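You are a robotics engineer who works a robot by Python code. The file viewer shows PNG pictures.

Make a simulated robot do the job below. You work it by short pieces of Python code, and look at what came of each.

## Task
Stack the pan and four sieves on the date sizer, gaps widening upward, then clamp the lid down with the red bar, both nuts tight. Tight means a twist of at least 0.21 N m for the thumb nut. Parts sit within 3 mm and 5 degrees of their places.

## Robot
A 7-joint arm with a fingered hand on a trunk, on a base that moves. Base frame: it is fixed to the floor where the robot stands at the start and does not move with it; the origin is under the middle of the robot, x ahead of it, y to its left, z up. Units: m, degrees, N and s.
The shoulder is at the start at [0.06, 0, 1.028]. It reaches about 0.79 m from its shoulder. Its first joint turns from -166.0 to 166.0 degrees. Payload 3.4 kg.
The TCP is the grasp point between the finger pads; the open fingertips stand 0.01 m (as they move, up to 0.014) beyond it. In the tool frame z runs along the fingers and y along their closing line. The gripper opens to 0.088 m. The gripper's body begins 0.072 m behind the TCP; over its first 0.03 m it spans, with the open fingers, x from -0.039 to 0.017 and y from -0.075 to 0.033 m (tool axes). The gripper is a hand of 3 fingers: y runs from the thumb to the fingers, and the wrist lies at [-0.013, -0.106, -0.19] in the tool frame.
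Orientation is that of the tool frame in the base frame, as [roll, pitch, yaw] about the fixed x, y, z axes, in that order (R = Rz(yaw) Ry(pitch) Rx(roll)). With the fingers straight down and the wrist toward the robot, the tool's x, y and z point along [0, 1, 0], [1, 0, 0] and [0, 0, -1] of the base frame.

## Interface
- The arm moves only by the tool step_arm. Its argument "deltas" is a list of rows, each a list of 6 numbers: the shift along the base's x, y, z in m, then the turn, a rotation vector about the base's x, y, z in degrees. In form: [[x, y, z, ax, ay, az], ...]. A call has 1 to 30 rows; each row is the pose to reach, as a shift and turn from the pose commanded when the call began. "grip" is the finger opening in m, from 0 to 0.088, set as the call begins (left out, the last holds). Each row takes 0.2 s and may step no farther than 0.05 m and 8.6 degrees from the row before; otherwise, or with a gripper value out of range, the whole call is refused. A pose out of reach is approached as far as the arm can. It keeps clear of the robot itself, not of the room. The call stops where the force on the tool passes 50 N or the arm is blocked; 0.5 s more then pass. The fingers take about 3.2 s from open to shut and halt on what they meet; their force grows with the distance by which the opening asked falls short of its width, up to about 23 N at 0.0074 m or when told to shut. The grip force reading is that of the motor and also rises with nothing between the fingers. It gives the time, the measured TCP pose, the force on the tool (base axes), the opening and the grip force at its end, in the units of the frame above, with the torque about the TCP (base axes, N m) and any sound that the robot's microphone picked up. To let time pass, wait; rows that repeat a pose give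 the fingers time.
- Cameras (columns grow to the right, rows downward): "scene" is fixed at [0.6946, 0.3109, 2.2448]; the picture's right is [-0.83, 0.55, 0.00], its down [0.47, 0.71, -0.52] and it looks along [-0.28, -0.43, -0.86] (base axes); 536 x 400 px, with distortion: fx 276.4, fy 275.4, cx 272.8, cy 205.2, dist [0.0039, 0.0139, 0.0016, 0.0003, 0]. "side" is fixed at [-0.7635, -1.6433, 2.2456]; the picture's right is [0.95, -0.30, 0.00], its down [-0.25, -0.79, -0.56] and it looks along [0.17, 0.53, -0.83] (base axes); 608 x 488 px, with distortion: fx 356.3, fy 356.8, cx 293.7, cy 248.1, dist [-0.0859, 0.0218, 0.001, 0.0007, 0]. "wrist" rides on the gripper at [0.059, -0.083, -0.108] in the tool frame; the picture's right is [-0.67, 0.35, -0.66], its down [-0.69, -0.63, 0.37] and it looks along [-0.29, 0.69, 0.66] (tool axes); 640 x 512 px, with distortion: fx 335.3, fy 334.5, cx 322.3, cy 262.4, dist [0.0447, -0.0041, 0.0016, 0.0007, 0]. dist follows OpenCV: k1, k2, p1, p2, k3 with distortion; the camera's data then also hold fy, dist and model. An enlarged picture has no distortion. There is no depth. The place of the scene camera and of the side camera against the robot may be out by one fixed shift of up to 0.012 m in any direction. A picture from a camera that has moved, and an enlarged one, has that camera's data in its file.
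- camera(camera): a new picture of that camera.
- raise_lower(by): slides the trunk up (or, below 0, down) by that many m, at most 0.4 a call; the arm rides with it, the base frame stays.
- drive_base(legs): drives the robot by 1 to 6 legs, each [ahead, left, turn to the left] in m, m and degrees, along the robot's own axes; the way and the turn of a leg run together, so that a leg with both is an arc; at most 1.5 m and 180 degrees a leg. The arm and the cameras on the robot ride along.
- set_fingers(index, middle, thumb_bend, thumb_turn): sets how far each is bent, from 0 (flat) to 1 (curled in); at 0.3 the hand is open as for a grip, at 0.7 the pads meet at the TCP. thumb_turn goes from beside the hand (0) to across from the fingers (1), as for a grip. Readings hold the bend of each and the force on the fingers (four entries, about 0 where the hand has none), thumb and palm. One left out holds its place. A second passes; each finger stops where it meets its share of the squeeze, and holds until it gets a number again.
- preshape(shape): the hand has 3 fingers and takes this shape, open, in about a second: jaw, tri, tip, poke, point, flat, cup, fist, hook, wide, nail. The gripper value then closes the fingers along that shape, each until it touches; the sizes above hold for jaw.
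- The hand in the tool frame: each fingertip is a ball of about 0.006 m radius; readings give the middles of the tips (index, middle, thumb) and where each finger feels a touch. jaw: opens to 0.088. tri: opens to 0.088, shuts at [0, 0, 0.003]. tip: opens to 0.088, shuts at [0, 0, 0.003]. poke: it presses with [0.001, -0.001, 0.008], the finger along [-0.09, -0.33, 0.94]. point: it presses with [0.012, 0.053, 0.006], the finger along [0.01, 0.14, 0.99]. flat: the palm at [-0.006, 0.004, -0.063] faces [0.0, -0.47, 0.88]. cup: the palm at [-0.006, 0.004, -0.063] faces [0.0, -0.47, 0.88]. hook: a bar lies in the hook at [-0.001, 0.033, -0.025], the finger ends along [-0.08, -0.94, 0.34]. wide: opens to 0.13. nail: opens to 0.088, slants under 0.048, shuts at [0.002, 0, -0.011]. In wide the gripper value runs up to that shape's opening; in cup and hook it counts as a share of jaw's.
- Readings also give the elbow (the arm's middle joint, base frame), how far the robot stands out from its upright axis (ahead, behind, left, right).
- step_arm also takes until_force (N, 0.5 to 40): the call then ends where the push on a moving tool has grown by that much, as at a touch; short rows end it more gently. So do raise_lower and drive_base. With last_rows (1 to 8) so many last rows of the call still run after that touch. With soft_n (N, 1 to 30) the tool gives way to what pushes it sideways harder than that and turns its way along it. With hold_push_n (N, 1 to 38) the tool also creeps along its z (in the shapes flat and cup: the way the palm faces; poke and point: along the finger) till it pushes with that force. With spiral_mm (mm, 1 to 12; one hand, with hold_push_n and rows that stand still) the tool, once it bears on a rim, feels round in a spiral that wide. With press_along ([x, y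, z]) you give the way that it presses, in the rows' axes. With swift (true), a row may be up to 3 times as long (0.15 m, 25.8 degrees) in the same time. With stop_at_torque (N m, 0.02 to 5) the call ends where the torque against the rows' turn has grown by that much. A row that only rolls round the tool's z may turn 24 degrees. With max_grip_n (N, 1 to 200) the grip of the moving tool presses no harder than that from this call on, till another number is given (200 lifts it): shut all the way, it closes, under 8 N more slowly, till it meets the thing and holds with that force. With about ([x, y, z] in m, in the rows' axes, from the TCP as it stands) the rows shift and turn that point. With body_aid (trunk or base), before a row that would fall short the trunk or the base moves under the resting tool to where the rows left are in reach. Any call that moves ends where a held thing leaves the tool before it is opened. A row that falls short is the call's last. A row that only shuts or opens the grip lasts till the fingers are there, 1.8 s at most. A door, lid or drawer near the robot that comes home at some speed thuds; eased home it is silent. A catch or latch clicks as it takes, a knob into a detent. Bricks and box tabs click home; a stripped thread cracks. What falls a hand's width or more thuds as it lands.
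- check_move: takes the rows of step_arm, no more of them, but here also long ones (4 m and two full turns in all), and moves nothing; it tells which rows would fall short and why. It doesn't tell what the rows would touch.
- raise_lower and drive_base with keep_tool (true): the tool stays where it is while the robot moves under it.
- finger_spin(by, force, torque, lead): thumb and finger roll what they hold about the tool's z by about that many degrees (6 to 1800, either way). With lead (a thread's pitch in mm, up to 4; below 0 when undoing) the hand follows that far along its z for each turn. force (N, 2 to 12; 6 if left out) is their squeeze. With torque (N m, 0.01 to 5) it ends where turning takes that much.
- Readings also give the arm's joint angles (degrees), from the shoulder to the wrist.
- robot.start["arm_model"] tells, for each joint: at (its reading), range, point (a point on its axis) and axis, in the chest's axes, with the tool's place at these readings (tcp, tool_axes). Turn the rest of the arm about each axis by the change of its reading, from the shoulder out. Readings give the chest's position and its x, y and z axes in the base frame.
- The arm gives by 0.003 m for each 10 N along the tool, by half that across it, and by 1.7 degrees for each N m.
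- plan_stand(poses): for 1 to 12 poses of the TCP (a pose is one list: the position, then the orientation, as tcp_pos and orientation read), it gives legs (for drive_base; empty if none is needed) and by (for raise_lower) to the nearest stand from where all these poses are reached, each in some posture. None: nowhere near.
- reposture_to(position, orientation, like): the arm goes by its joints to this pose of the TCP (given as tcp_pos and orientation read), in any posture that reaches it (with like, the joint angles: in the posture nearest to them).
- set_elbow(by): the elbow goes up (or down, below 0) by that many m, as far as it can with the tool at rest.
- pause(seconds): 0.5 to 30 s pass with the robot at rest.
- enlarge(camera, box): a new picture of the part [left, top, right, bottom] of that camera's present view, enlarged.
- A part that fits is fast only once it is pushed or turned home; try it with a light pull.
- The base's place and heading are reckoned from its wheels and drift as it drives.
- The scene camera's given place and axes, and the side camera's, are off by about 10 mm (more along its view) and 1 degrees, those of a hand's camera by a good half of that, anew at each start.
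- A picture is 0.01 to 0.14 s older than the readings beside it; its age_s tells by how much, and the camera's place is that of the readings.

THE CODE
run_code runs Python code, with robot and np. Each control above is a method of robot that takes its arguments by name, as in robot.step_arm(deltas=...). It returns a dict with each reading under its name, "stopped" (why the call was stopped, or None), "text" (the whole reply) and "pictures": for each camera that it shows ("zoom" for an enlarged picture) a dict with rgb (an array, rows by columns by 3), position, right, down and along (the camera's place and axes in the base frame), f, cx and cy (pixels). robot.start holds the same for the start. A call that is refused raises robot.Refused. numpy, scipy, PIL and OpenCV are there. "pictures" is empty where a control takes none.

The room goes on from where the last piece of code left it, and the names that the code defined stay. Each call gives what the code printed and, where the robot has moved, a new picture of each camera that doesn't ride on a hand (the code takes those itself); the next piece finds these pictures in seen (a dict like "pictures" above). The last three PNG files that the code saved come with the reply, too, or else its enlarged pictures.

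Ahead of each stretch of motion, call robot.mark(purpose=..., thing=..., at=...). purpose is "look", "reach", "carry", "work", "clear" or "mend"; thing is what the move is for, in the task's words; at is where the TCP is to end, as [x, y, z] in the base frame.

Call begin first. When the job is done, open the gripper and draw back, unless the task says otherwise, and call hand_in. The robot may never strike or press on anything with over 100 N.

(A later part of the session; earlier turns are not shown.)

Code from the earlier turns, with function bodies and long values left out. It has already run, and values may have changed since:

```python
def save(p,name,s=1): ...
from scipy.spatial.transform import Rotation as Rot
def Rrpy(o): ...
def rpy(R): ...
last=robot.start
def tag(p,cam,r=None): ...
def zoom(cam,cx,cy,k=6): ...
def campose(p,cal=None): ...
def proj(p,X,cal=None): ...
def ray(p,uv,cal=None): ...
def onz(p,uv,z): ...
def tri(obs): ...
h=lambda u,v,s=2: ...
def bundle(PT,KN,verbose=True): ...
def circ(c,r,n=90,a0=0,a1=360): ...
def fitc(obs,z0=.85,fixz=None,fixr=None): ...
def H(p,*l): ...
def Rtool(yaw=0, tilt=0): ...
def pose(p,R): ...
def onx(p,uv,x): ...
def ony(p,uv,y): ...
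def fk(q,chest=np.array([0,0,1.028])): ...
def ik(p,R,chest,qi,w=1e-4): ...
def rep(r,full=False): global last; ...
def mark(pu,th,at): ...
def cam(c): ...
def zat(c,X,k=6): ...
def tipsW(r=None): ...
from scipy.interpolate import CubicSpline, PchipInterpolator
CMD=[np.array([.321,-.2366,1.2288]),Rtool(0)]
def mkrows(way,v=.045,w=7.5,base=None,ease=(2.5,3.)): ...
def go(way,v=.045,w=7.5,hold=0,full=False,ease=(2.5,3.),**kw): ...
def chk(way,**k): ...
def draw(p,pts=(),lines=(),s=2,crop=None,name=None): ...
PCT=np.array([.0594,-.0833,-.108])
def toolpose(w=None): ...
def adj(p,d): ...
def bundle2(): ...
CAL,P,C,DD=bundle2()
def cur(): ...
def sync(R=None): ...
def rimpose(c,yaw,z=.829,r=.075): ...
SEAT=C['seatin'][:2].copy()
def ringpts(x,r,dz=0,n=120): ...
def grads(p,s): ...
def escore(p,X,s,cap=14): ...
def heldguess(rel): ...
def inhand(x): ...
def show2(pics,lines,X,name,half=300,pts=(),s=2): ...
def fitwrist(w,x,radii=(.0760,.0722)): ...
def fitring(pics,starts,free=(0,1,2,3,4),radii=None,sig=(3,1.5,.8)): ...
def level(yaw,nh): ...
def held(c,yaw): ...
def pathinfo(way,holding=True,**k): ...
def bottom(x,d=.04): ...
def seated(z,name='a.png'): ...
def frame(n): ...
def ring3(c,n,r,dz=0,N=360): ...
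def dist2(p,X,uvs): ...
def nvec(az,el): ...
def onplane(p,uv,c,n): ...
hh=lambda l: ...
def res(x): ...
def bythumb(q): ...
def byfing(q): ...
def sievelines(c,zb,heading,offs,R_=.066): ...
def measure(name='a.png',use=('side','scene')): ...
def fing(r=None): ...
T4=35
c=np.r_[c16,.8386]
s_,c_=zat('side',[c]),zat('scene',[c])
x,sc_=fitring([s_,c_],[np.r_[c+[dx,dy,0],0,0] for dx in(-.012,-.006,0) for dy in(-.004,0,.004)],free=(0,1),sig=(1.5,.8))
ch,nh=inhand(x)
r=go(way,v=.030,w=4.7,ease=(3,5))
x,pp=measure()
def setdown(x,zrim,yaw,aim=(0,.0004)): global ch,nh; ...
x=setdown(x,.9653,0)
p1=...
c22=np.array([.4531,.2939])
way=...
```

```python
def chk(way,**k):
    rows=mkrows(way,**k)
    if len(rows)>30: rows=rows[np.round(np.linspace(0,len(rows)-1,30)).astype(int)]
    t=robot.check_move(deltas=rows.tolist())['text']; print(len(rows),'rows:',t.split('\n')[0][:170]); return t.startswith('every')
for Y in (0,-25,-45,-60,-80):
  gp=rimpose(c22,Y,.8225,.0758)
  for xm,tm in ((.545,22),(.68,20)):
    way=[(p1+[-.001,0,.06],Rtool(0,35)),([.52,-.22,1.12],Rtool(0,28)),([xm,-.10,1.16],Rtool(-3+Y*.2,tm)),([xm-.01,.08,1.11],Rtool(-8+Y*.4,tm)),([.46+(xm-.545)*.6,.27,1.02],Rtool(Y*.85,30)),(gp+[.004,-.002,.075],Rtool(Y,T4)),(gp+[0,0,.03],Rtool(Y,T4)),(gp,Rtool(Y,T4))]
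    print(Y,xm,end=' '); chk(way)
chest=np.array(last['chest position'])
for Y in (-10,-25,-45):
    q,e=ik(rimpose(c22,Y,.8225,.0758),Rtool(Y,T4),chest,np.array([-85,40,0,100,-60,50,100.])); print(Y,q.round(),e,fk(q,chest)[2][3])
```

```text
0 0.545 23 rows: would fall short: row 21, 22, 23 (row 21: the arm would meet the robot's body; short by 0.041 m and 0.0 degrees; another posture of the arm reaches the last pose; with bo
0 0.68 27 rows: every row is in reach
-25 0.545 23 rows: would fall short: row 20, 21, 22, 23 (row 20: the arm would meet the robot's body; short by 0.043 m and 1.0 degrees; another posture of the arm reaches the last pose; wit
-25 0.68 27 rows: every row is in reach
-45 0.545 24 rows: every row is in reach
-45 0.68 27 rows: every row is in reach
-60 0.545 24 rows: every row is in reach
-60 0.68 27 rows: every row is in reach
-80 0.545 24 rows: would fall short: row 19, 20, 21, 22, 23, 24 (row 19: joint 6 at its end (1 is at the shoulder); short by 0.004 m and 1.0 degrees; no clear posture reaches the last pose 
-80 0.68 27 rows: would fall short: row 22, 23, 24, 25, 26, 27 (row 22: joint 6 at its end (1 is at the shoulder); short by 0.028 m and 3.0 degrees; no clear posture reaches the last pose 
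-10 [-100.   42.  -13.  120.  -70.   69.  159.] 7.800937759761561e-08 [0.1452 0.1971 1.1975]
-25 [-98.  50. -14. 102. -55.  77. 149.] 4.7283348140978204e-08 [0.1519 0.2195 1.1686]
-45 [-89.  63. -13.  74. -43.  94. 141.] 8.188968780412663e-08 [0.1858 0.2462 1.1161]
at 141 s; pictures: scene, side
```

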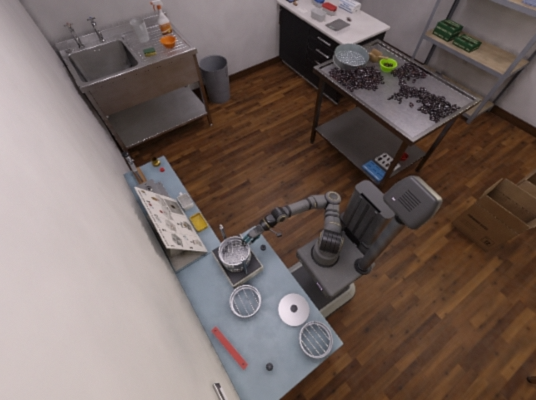

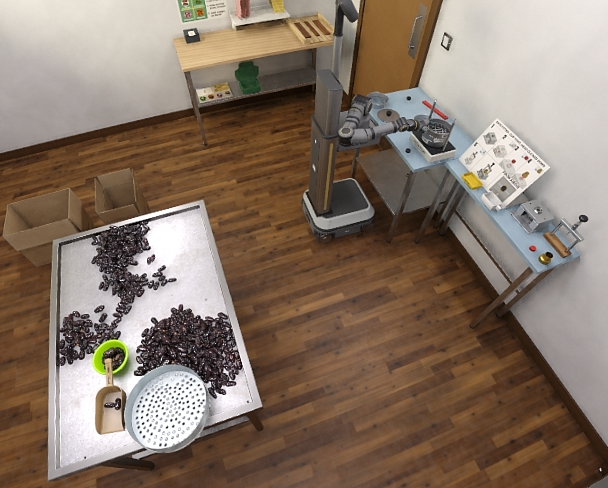

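```python
def out22(Y,xm):
    gp=rimpose(c22,Y,.8225,.0758)
    return [(p1+[-.001,0,.06],Rtool(0,35)),([.515,-.22,1.12],Rtool(0,28)),([xm,-.10,1.165],Rtool(-3+Y*.2,21)),([xm-.01,.08,1.11],Rtool(-8+Y*.4,21)),([.46+(xm-.545)*.6,.27,1.02],Rtool(Y*.85,30)),(gp+[.004,-.002,.075],Rtool(Y,T4)),(gp+[0,0,.03],Rtool(Y,T4)),(gp,Rtool(Y,T4))]
def back22(Y,xm):
    return [held([c22[0]+.01,c22[1]-.005,.92],Y),held([.55+(xm-.6)*.5,.21,1.06],Y*.8),held([xm+.07,.04,1.155],Y*.5),held([xm*.6+.27,-.14,1.18],Y*.2),held([SEAT[0]+.003,SEAT[1]+.002,1.14],0),held([*SEAT,1.08],0),held([*SEAT,1.015],0)]
for Y,xm in ((-15,.62),(-25,.6),(-25,.64),(-35,.58),(-35,.62),(-45,.55),(-45,.6)):
    print(Y,xm,end=' '); 
    if chk(out22(Y,xm)): print('     round trip',end=' '); chk(out22(Y,xm)+back22(Y,xm))
```

```text
-15 0.62 25 rows: would fall short: row 22, 23, 24, 25 (row 22: the arm would meet the robot's body; short by 0.034 m and 1.0 degrees; another posture of the arm reaches the last pose; wit
-25 0.6 25 rows: would fall short: row 22, 23, 24, 25 (row 22: the arm would meet the robot's body; short by 0.043 m and 1.0 degrees; another posture of the arm reaches the last pose; wit
-25 0.64 26 rows: would fall short: row 23, 24, 25, 26 (row 23: the arm would meet the robot's body; short by 0.043 m and 1.0 degrees; another posture of the arm reaches the last pose; wit
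-35 0.58 24 rows: would fall short: row 21, 22, 23, 24 (row 21: the arm would meet the robot's body; short by 0.031 m and 1.0 degrees; another posture of the arm reaches the last pose; wit
-35 0.62 25 rows: would fall short: row 22, 23, 24, 25 (row 22: the arm would meet the robot's body; short by 0.032 m and 1.0 degrees; another posture of the arm reaches the last pose; wit
-45 0.55 24 rows: every row is in reach
     round trip 30 rows: every row is in reach
-45 0.6 25 rows: every row is in reach
     round trip 30 rows: every row is in reach
at 141 s; pictures: scene, side
```

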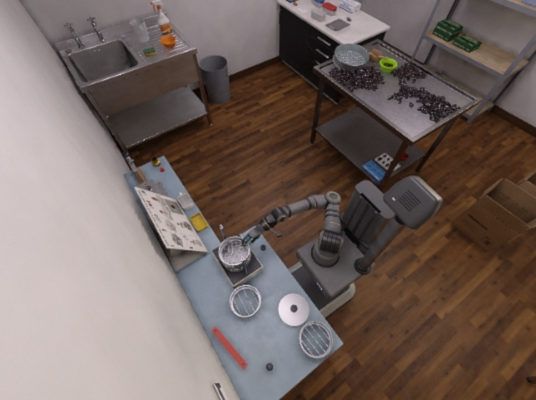

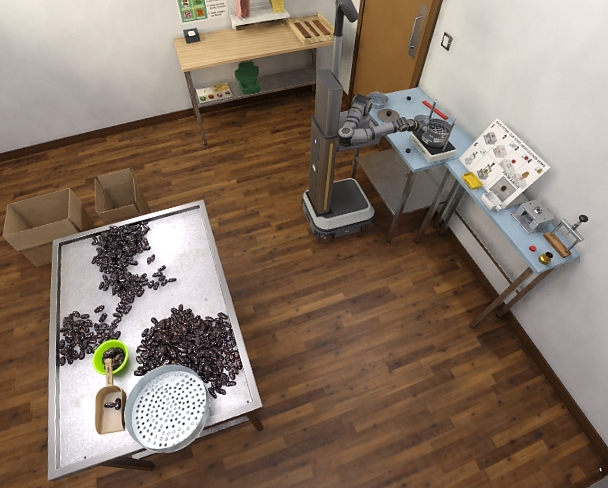

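```python
Y=-50; way=out22(Y,.555); gp=way[-1][0]
assert chk(way) and chk(way+back22(Y,.555))
mark('reach','22 mm sieve',gp)
sync(CMD[1])
r=go(way[:-1]); t,_=toolpose(); print(t,CMD[0],r['elbow']); fing()
x16=seated(.965,'c.png')
draw(cam('wrist'),[],[circ([*c22,.8386],.076),circ(C['lid'],.076)],name='a.png');
```

```text
24 rows: every row is in reach
30 rows: every row is in reach
t 146.9 stop None p [0.4057, 0.3498, 0.8544] o [145.0, 0.1, 39.8] F [-1.3, 0.4, 0.6] T [-0.03, -0.01, 0.01] gap 0.0244 gf 0.2 q [72.3, -74.1, 128.6, 69.7, -10.2, 91.8, 120.0] {}
[0.4053 0.3506 0.8541] [0.4051 0.3526 0.8525] [0.1191, 0.2525, 1.0795]
tips [[0.0059, 0.0182, 0.0031], [-0.0085, 0.0184, 0.0034], [0.0009, -0.0189, 0.0018]] f [0.0, 0.1, 0.0, 0.0, 0.1, 0.0] touch None
rim [ 0.5726 -0.2371  0.965   0.0336  0.2444] 0.856 off [ 0.0003 -0.0007]
at 147 s; pictures: scene, side, c.png, a.png
```

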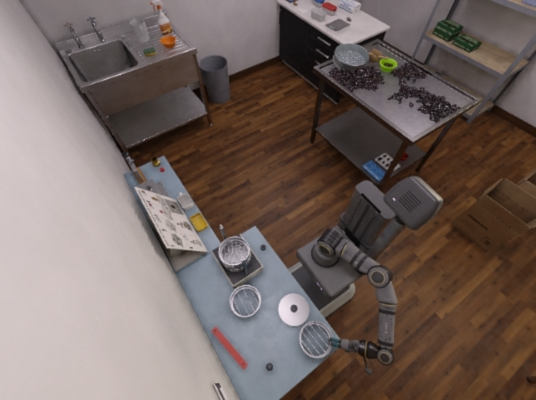

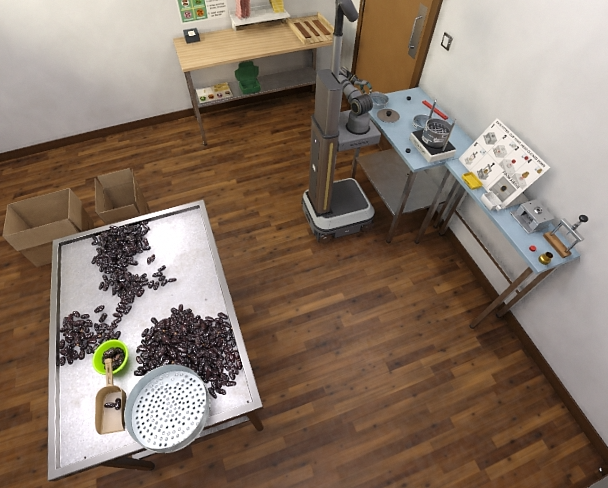

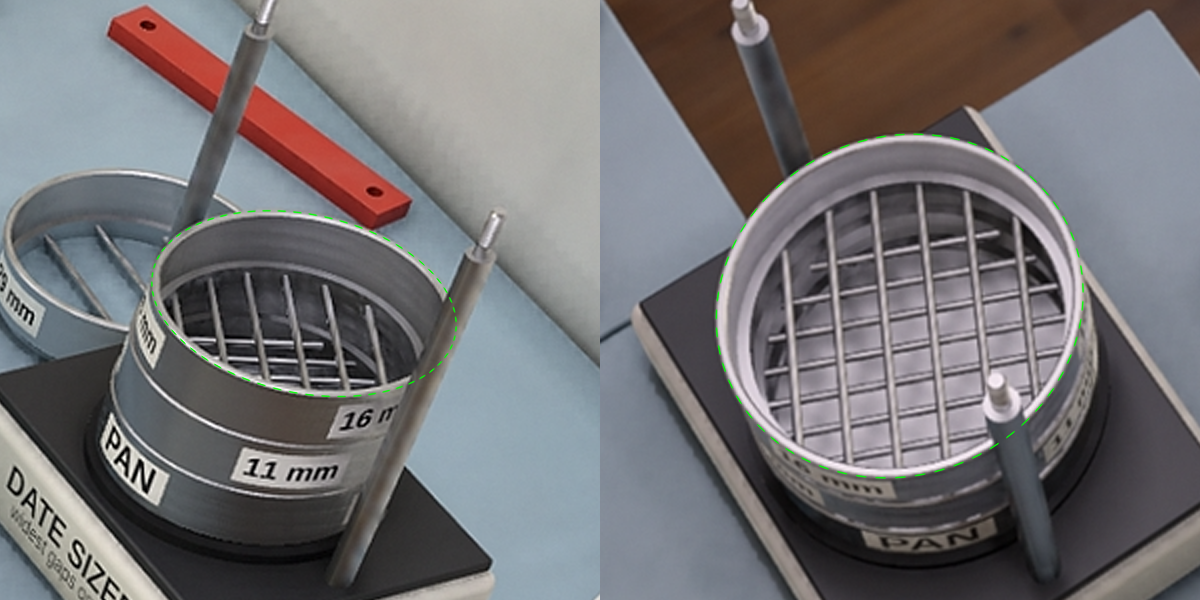

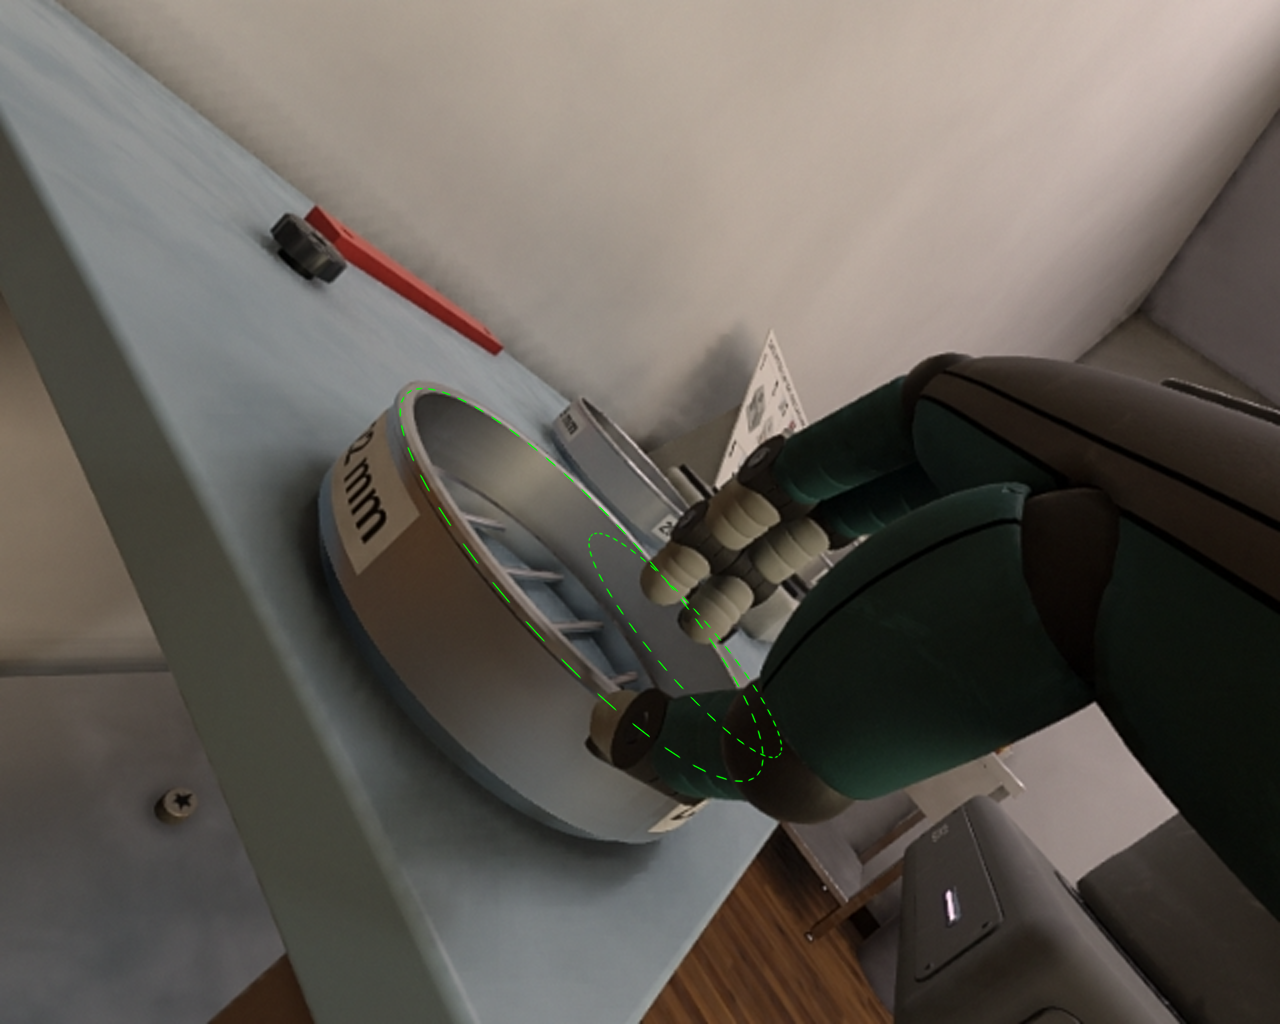

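```python
wN=zoom('wrist',154,124,6)
def pick(gp,Y,thing,zrim):
    global ch,nh
    sync(CMD[1])
    r=go([(gp,Rtool(Y,T4))],v=.015,ease=(1.5,2),grip=.016); fing(); print(toolpose()[0],gp)
    assert not r['stopped'] and np.linalg.norm(r['ft_force'])<2.5
    r=go([(gp,CMD[1])],grip=.0012,max_grip_n=15); fing()
    assert r['finger forces'][4]>7.5 and min(r['finger forces'][:2])>1 and abs(r['fingertips'][2][0])<.0028
    mark('carry',thing,[.499,-.237,zrim-.015])
    ch=np.array([0,.0684,.0301]); nh=Rtool(0,36).T@[0,0,1.]
    r=go([(gp+[0,0,.03],Rtool(Y,T4)),(gp+[.003,0,.06],Rtool(Y,T4))],v=.015,ease=(3,3)); fing()
    x,pp=measure(); ch,nh=inhand(x); return x,pp
gp[2]=.8228
x,pp=pick(gp,Y,'22 mm sieve',.997); save(wN,'c.png',2)
```

```text
t 148.1 stop None p [0.4058, 0.3543, 0.8212] o [145.0, 0.1, 39.8] F [0.8, -1.3, 0.6] T [-0.05, -0.01, -0.01] gap 0.0161 gf 0.1 q [73.9, -79.0, 129.8, 65.8, -7.9, 91.7, 121.9] {}
tips [[0.0055, 0.0115, 0.0029], [-0.0088, 0.0133, 0.0028], [-0.0001, -0.0103, 0.0004]] f [1.1, 0.0, 0.0, 0.0, 0.1, 0.1] touch [[0.0067, 0.0152, -0.0125], None, None]
[0.4054 0.3516 0.8205] [0.4051 0.3526 0.8228]
t 149.4 stop None p [0.4059, 0.3545, 0.8211] o [145.1, 0.2, 39.8] F [0.8, 0.1, -0.2] T [0.11, 0.07, 0.01] gap 0.0053 gf 15.1 q [73.9, -78.9, 129.8, 66.0, -7.9, 91.5, 121.8] {}
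tips [[0.0043, 0.0101, 0.0029], [-0.0086, 0.0091, 0.0027], [-0.0003, -0.0044, 0.0011]] f [8.2, 5.2, 0.0, 0.1, 12.7, 0.0] touch [[0.0055, 0.0143, -0.0123], [-0.0098, 0.0063, 0.0017], [-0.0004, -0.0008, 0.0041]]
t 151.2 stop None p [0.4055, 0.3543, 0.881] o [145.0, 0.0, 39.8] F [0.1, -0.7, -1.8] T [0.15, 0.12, -0.01] gap 0.0053 gf 14.9 q [71.8, -71.3, 126.9, 69.8, -11.5, 93.2, 117.7] {}
tips [[0.0043, 0.0101, 0.0029], [-0.0092, 0.0077, 0.0039], [0.0, -0.0048, 0.0015]] f [8.6, 5.1, 0.1, 0.1, 13.8, 0.0] touch [[0.0063, 0.0142, -0.0119], [-0.0095, 0.0049, 0.0005], [-0.0002, -0.0024, 0.0042]]
guess [0.4534 0.298  0.8954 0.8557 0.5764] fit [ 0.453   0.2939  0.8971  0.4331 -0.626 ] 0.765
in hand [-0.0029  0.0718  0.0303] rel tilt 34.9 roll -0.65
at 151 s; pictures: scene, side, a.png, c.png
```

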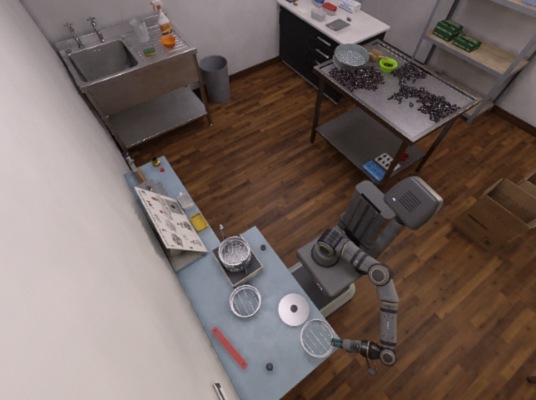

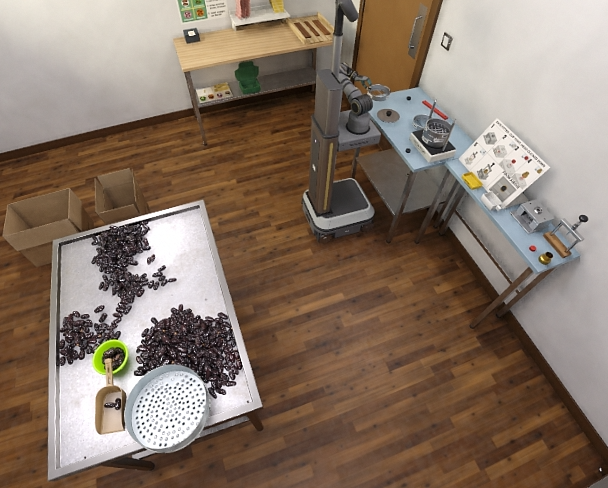

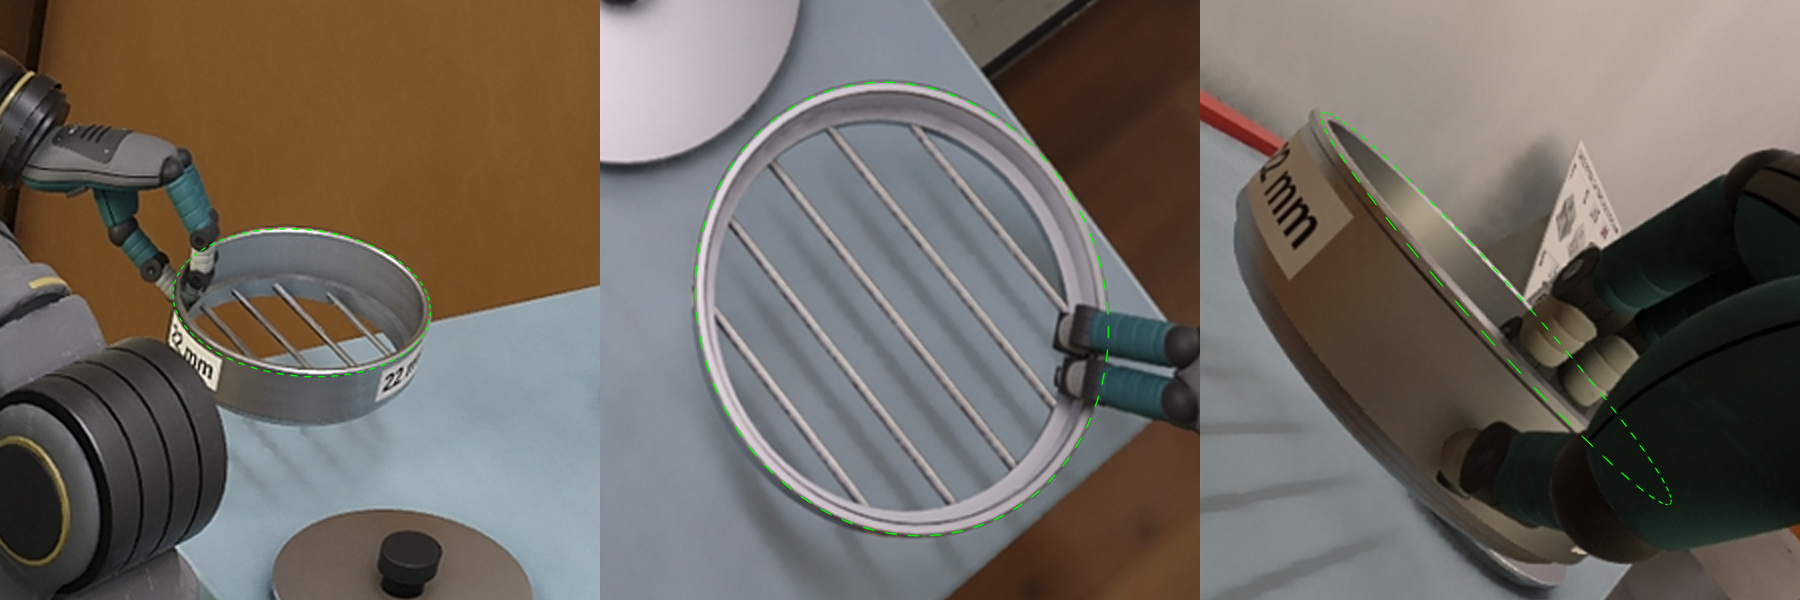

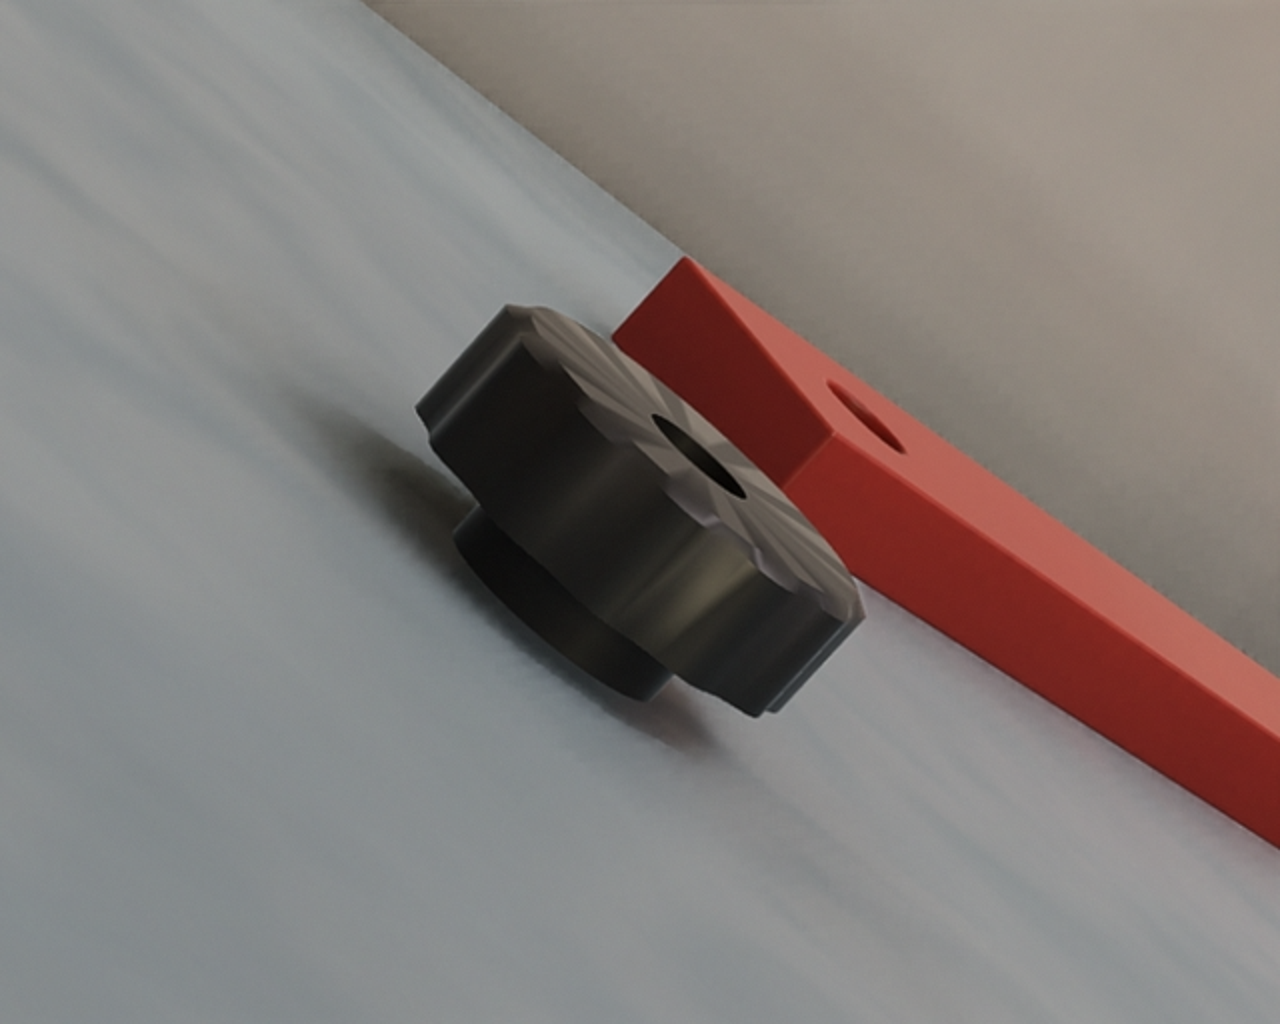

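```python
ch[0]=-.0012
way=[held([.54,.22,1.04],Y*.8),held([.625,.04,1.15],Y*.5),held([.60,-.14,1.175],Y*.2),held([SEAT[0]+.003,SEAT[1]+.002,1.14],0),held([*SEAT,1.08],2),held([*SEAT,1.017],2)]
pathinfo(way,v=.034,w=4.7,ease=(3,5))
```

```text
tcp | load-post, hand-post, wrist-shoulder
[[ 0.408  0.353  0.883  0.365  0.481  0.505]
 [ 0.413  0.349  0.892  0.36   0.476  0.501]
 [ 0.422  0.342  0.911  0.352  0.467  0.491]
 [ 0.436  0.329  0.939  0.338  0.451  0.477]
 [ 0.45   0.315  0.965  0.322  0.433  0.462]
 [ 0.463  0.298  0.991  0.305  0.413  0.447]
 [ 0.477  0.278  1.015  0.286  0.391  0.431]
 [ 0.49   0.257  1.036  0.265  0.367  0.414]
 [ 0.504  0.233  1.056  0.244  0.342  0.398]
 [ 0.517  0.208  1.074  0.221  0.315  0.383]
 [ 0.529  0.182  1.09   0.197  0.287  0.369]
 [ 0.54   0.154  1.105  0.173  0.259  0.356]
 [ 0.549  0.125  1.118  0.149  0.231  0.342]
 [ 0.555  0.094  1.129  0.125  0.202  0.329]
 [ 0.556  0.061  1.136  0.1    0.172  0.314]
 [ 0.554  0.029  1.143  0.077  0.143  0.3  ]
 [ 0.549 -0.004  1.148  0.058  0.116  0.291]
 [ 0.543 -0.037  1.153  0.05   0.092  0.285]
 [ 0.537 -0.069  1.156  0.052  0.071  0.284]
 [ 0.53  -0.102  1.158  0.054  0.058  0.289]
 [ 0.523 -0.135  1.159  0.055  0.054  0.299]
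 [ 0.516 -0.167  1.154  0.051  0.058  0.31 ]
 [ 0.509 -0.199  1.146  0.042  0.07   0.324]
 [ 0.501 -0.228  1.132  0.029  0.085  0.338]
 [ 0.497 -0.236  1.101  0.013  0.085  0.331]
 [ 0.496 -0.238  1.068  0.014  0.085  0.319]
 [ 0.496 -0.238  1.041  0.014  0.085  0.308]
 [ 0.496 -0.238  1.021  0.014  0.085  0.302]
 [ 0.496 -0.238  1.007  0.014  0.085  0.298]
 [ 0.496 -0.238  1.001  0.014  0.085  0.296]]
min [0.0128 0.0537 0.284 ]
29 rows: every row is in reach
at 151 s; pictures: scene, side
```

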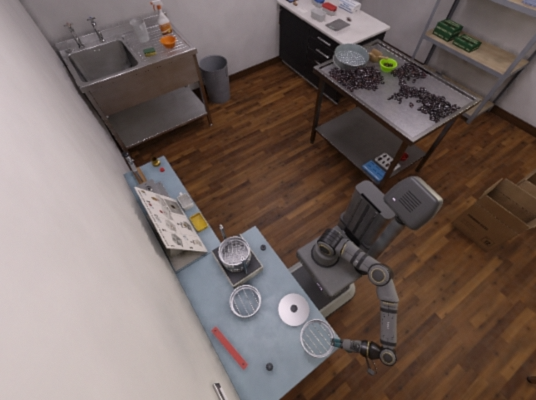

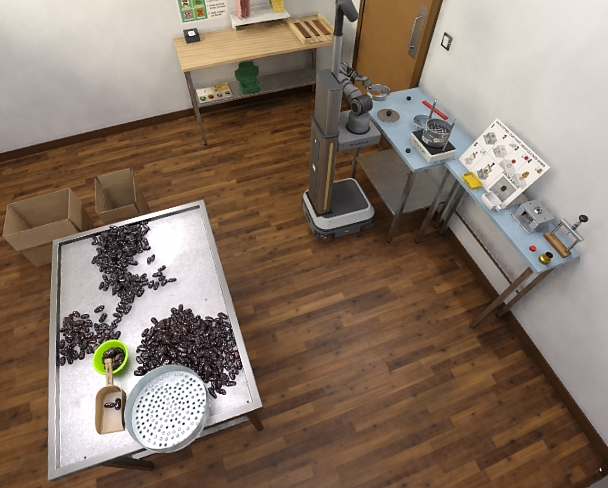

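```python
def mkrows(way,v=.045,w=7.5,base=None,ease=(2.5,3.),acc=None):
    p0,R0=base or CMD
    K=np.array([np.zeros(6)]+[np.r_[np.array(p)-p0,Rot.from_matrix(R@R0.T).as_rotvec(degrees=True)] for p,R in way])
    met=lambda D:np.maximum(np.linalg.norm(np.diff(D[:,:3],axis=0),axis=1)/v,np.linalg.norm(np.diff(D[:,3:],axis=0),axis=1)/w)
    s=np.r_[0,np.cumsum(met(K)+1e-6)]; f=PchipInterpolator(s,K); ss=np.linspace(0,s[-1],600); D=f(ss); da=met(D)
    if acc:
        from scipy.ndimage import gaussian_filter1d
        dP=np.diff(D[:,:3],axis=0); ds=np.linalg.norm(dP,axis=1)+1e-9; T=gaussian_filter1d(dP/ds[:,None],8,axis=0,mode='nearest')
        kap=np.linalg.norm(np.gradient(T,axis=0),axis=1)/ds+1e-6; vm=np.minimum(ds/da,np.sqrt(acc/kap))
        for i in range(1,len(vm)): vm[i]=min(vm[i],np.sqrt(vm[i-1]**2+2*acc*ds[i]))
        for i in range(len(vm)-2,-1,-1): vm[i]=min(vm[i],np.sqrt(vm[i+1]**2+2*acc*ds[i]))
        da=ds/vm
    a=np.r_[0,np.cumsum(da)]
    for n in range(1,200):
        i=np.arange(n); sp=np.minimum(1,np.minimum((i+1)/ease[0],(n-i)/ease[1]))
        if sp.sum()>=a[-1]: break
    return f(np.interp(np.cumsum(sp)/sp.sum()*a[-1],a,ss))
def go(way,v=.045,w=7.5,hold=0,full=False,ease=(2.5,3.),acc=None,**kw):
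    rows=mkrows(way,v,w,ease=ease,acc=acc); rows=np.vstack([rows]+[rows[-1:]]*hold)
    r=rep(robot.step_arm(deltas=rows.tolist(),**kw),full)
    if r['stopped'] or 'hold_push_n' in kw or 'soft_n' in kw: CMD[:]=cur()
    else: CMD[:]=[np.array(way[-1][0],float),way[-1][1]]
    return r
K=dict(v=.044,w=4.7,ease=(4,4),acc=.008); rows=mkrows(way,**K); print(len(rows),np.abs(np.diff(rows[:,:3],2,axis=0)).max(0))
assert len(rows)<=30 and chk(way,**K)
r=go(way,**K); fing(); print(toolpose()[0],CMD[0],r['elbow'])
x,pp=measure(); inhand(x); print(bottom(x),SEAT)
```

```text
26 [0.0068 0.0095 0.0102]
26 rows: every row is in reach
t 157.6 stop None p [0.4966, -0.2365, 0.999] o [145.4, 1.0, 91.6] F [0.3, -0.5, -1.8] T [0.0, 0.17, -0.01] gap 0.0047 gf 15.0 q [135.1, 101.0, 107.3, 133.3, -80.3, 38.6, -7.0] {}
tips [[0.0049, 0.0086, 0.0035], [-0.0074, 0.0082, 0.0032], [-0.0009, -0.005, 0.0024]] f [7.5, 6.3, 0.1, 0.0, 14.3, 0.0] touch [[0.0067, 0.0142, -0.0111], [-0.0087, 0.0051, 0.001], [-0.0017, -0.002, 0.0041]]
[ 0.4957 -0.2365  0.9987] [ 0.496  -0.238   1.0008] [0.0135, -0.2095, 0.9894]
guess [ 0.572  -0.2351  1.0146 -0.2085  0.2063] fit [ 0.5728 -0.235   1.0152 -2.7002  0.6321] 0.805
in hand [-0.0011  0.0728  0.0304] rel tilt 35.41 roll 1.83
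[ 0.5724 -0.2368  0.9752] [ 0.5722 -0.2364]
at 158 s; pictures: scene, side, a.png
```

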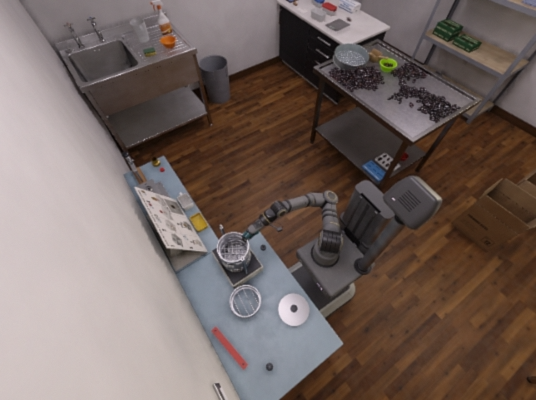

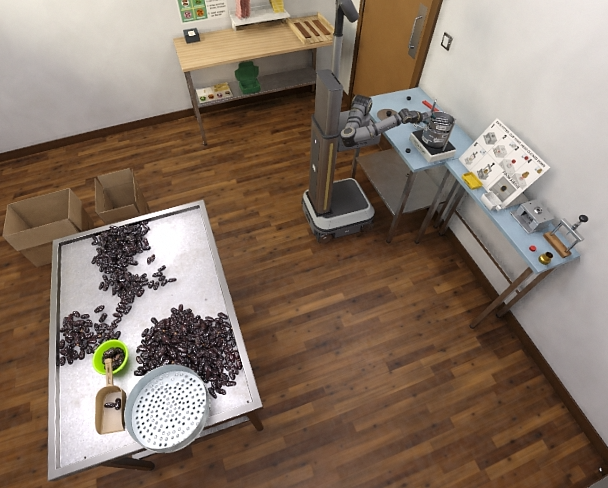

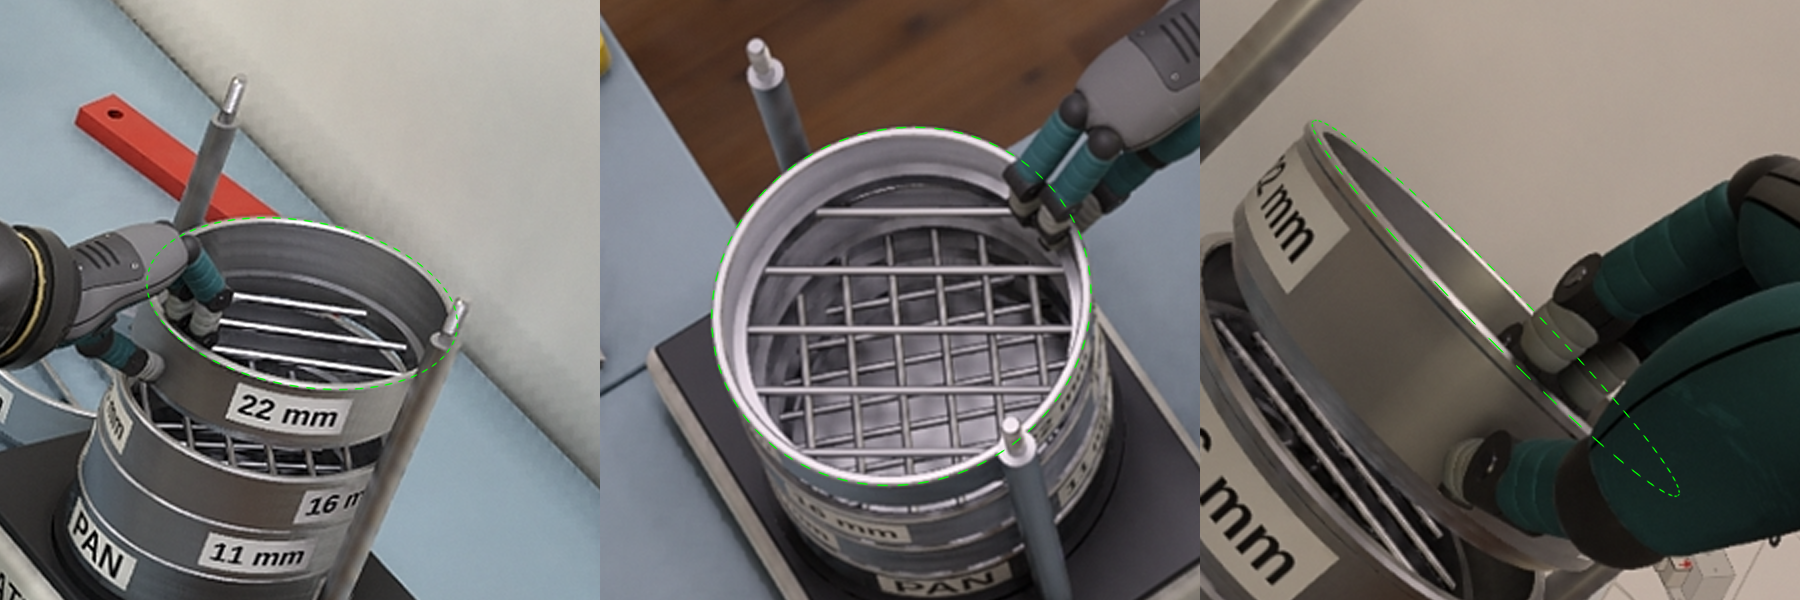

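```python
x=setdown(x,.9972,2)
assert abs(x[2]-.9972)<.0025 and np.abs(x[3:]).max()<1.6 and np.linalg.norm(x[:2]-SEAT)<.0018
p1=CMD[0].copy(); mark('clear','22 mm sieve',p1+[0,0,.06])
go([(p1,CMD[1])],grip=.026); x22=seated(.9972)
c=C['s29'][:3]; s_,c_=zat('side',[c]),zat('scene',[c]); x29,sc_=fitring([c_],[np.r_[c,0,0]],free=(0,1),sig=(1.5,.8)); print(x29,sc_); c29=x29[:2]
def out29(Y):
    gp=rimpose(c29,Y,.8228,.075)
    return [(p1+[.001,0,.06],Rtool(0,35)),([.51,-.215,1.125],Rtool(Y*.15,31)),([.565,-.12,1.16],Rtool(Y*.5,28)),([.605,-.01,1.09],Rtool(Y*.85,30)),(gp+[0,-.003,.12],Rtool(Y,T4)),(gp+[0,0,.03],Rtool(Y,T4)),(gp,Rtool(Y,T4))]
def back29(Y):
    return [held([c29[0],c29[1],1.06],Y*.95),held([.63,-.07,1.155],Y*.7),held([.60,-.16,1.175],Y*.35),held([SEAT[0]+.003,SEAT[1]+.002,1.14],Y*.08),held([*SEAT,1.09],0),held([*SEAT,1.049],0)]
for Y in (-45,-55,-65,-75,-85):
    way=out29(Y); p,R=way[-1]
    print(Y,'tcp',p,'wrist',p+R@[-.013,-.106,-.19],'flange low',p+R@[-.013,-.077,-.084],'cam',p+R@PCT); chk(way) and chk(way+back29(Y))
```

```text
in hand [-0.0011  0.0728  0.0304] rel tilt 35.41 roll 1.83
t 159.4 stop None p [0.4953, -0.2382, 0.9822] o [144.5, -0.5, 92.1] F [1.0, 0.5, 4.3] T [0.0, 0.08, 0.04] gap 0.0053 gf 14.9 q [137.3, 100.2, 102.7, 133.3, -76.9, 34.5, -11.5] {}
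tips [[0.0049, 0.0086, 0.0035], [-0.0114, 0.0068, 0.0033], [-0.0002, -0.005, 0.0005]] f [7.0, 7.5, 0.0, 0.0, 13.3, 0.0] touch [[0.0058, 0.0063, 0.0013], [-0.0115, 0.0049, 0.001], [-0.0015, -0.0013, 0.0028]]
[ 0.495  -0.2383  0.9835] [ 0.4953 -0.2373  0.9788]
rim [ 0.5699 -0.24    1.0066 -6.8361 -1.9309] 0.752 off [-0.0024 -0.0037]
Traceback (most recent call last):
  File "code78", line 2, in <module>
    assert abs(x[2]-.9972)<.0025 and np.abs(x[3:]).max()<1.6 and np.linalg.norm(x[:2]-SEAT)<.0018
           ^^^^^^^^^^^^^^^^^^^^^^^^^^^^^^^^^^^^^^^^^^^^^^^^^^^^^^^^^^^^^^^^^^^^^^^^^^^^^^^^^^^^^^
AssertionError
at 159 s; pictures: scene, side, a.png
```

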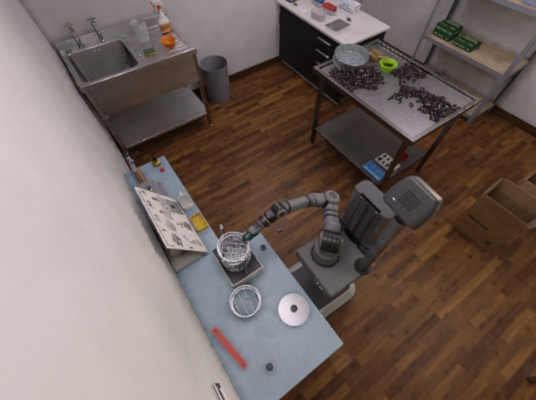

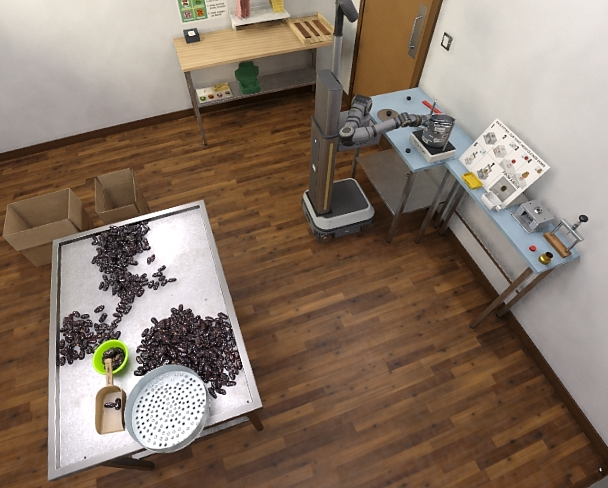

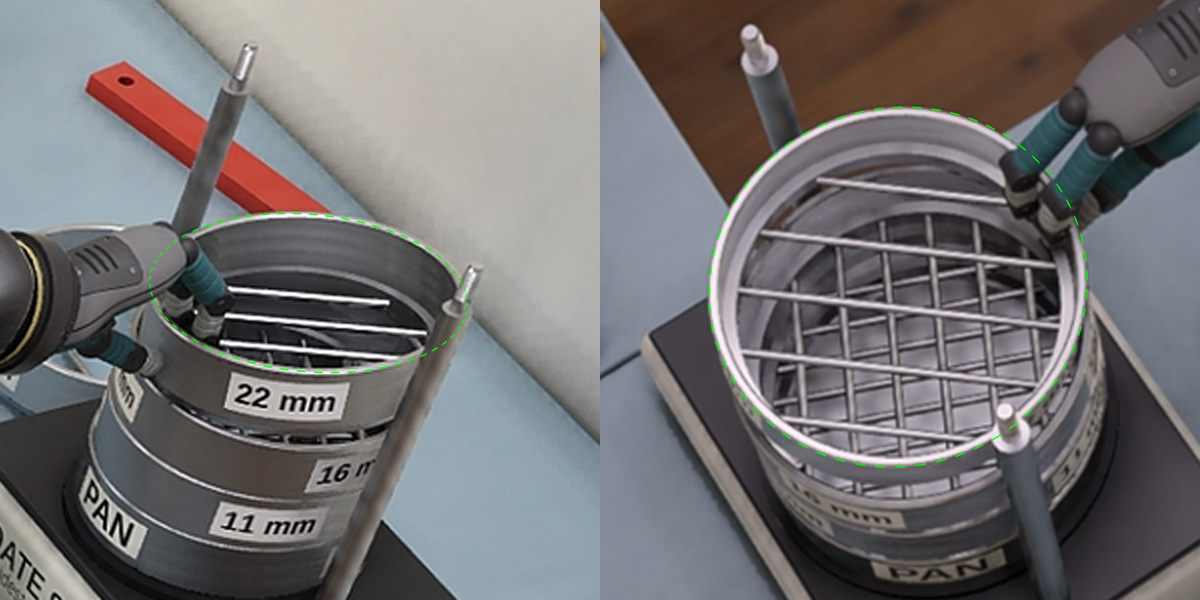

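```python
mark('mend','22 mm sieve',[.496,-.236,.981])
r=go([(CMD[0]+[0.0005,.0015,.019],CMD[1])],v=.004,ease=(2,3),hold=2); fing(); print(toolpose()[0],CMD[0])
x,pp=measure(); inhand(x); print(bottom(x),SEAT); save(pp[2],'b.png',2)
```

```text
t 161.9 stop None p [0.4964, -0.2362, 0.9985] o [144.8, -0.8, 92.0] F [0.1, 0.6, -1.9] T [0.03, 0.19, 0.0] gap 0.005 gf 15.0 q [136.4, 98.3, 105.6, 132.9, -75.3, 35.4, -9.5] {}
tips [[0.0049, 0.0086, 0.0035], [-0.0103, 0.0068, 0.0037], [-0.0001, -0.0045, 0.0016]] f [7.5, 6.8, 0.0, 0.1, 14.8, 0.0] touch [[0.0076, 0.0141, -0.0106], [-0.0102, 0.0052, 0.0016], [-0.0006, -0.0027, 0.0041]]
[ 0.4965 -0.2367  0.9977] [ 0.4958 -0.2358  0.9978]
guess [ 0.5735 -0.2349  1.0149 -0.1928  0.027 ] fit [ 0.571  -0.2373  1.0168 -5.4279 -0.8241] 0.804
in hand [-0.0033  0.0718  0.0273] rel tilt 34.59 roll 6.27
[ 0.5716 -0.2411  0.977 ] [ 0.5722 -0.2364]
at 162 s; pictures: scene, side, a.png, b.png
```

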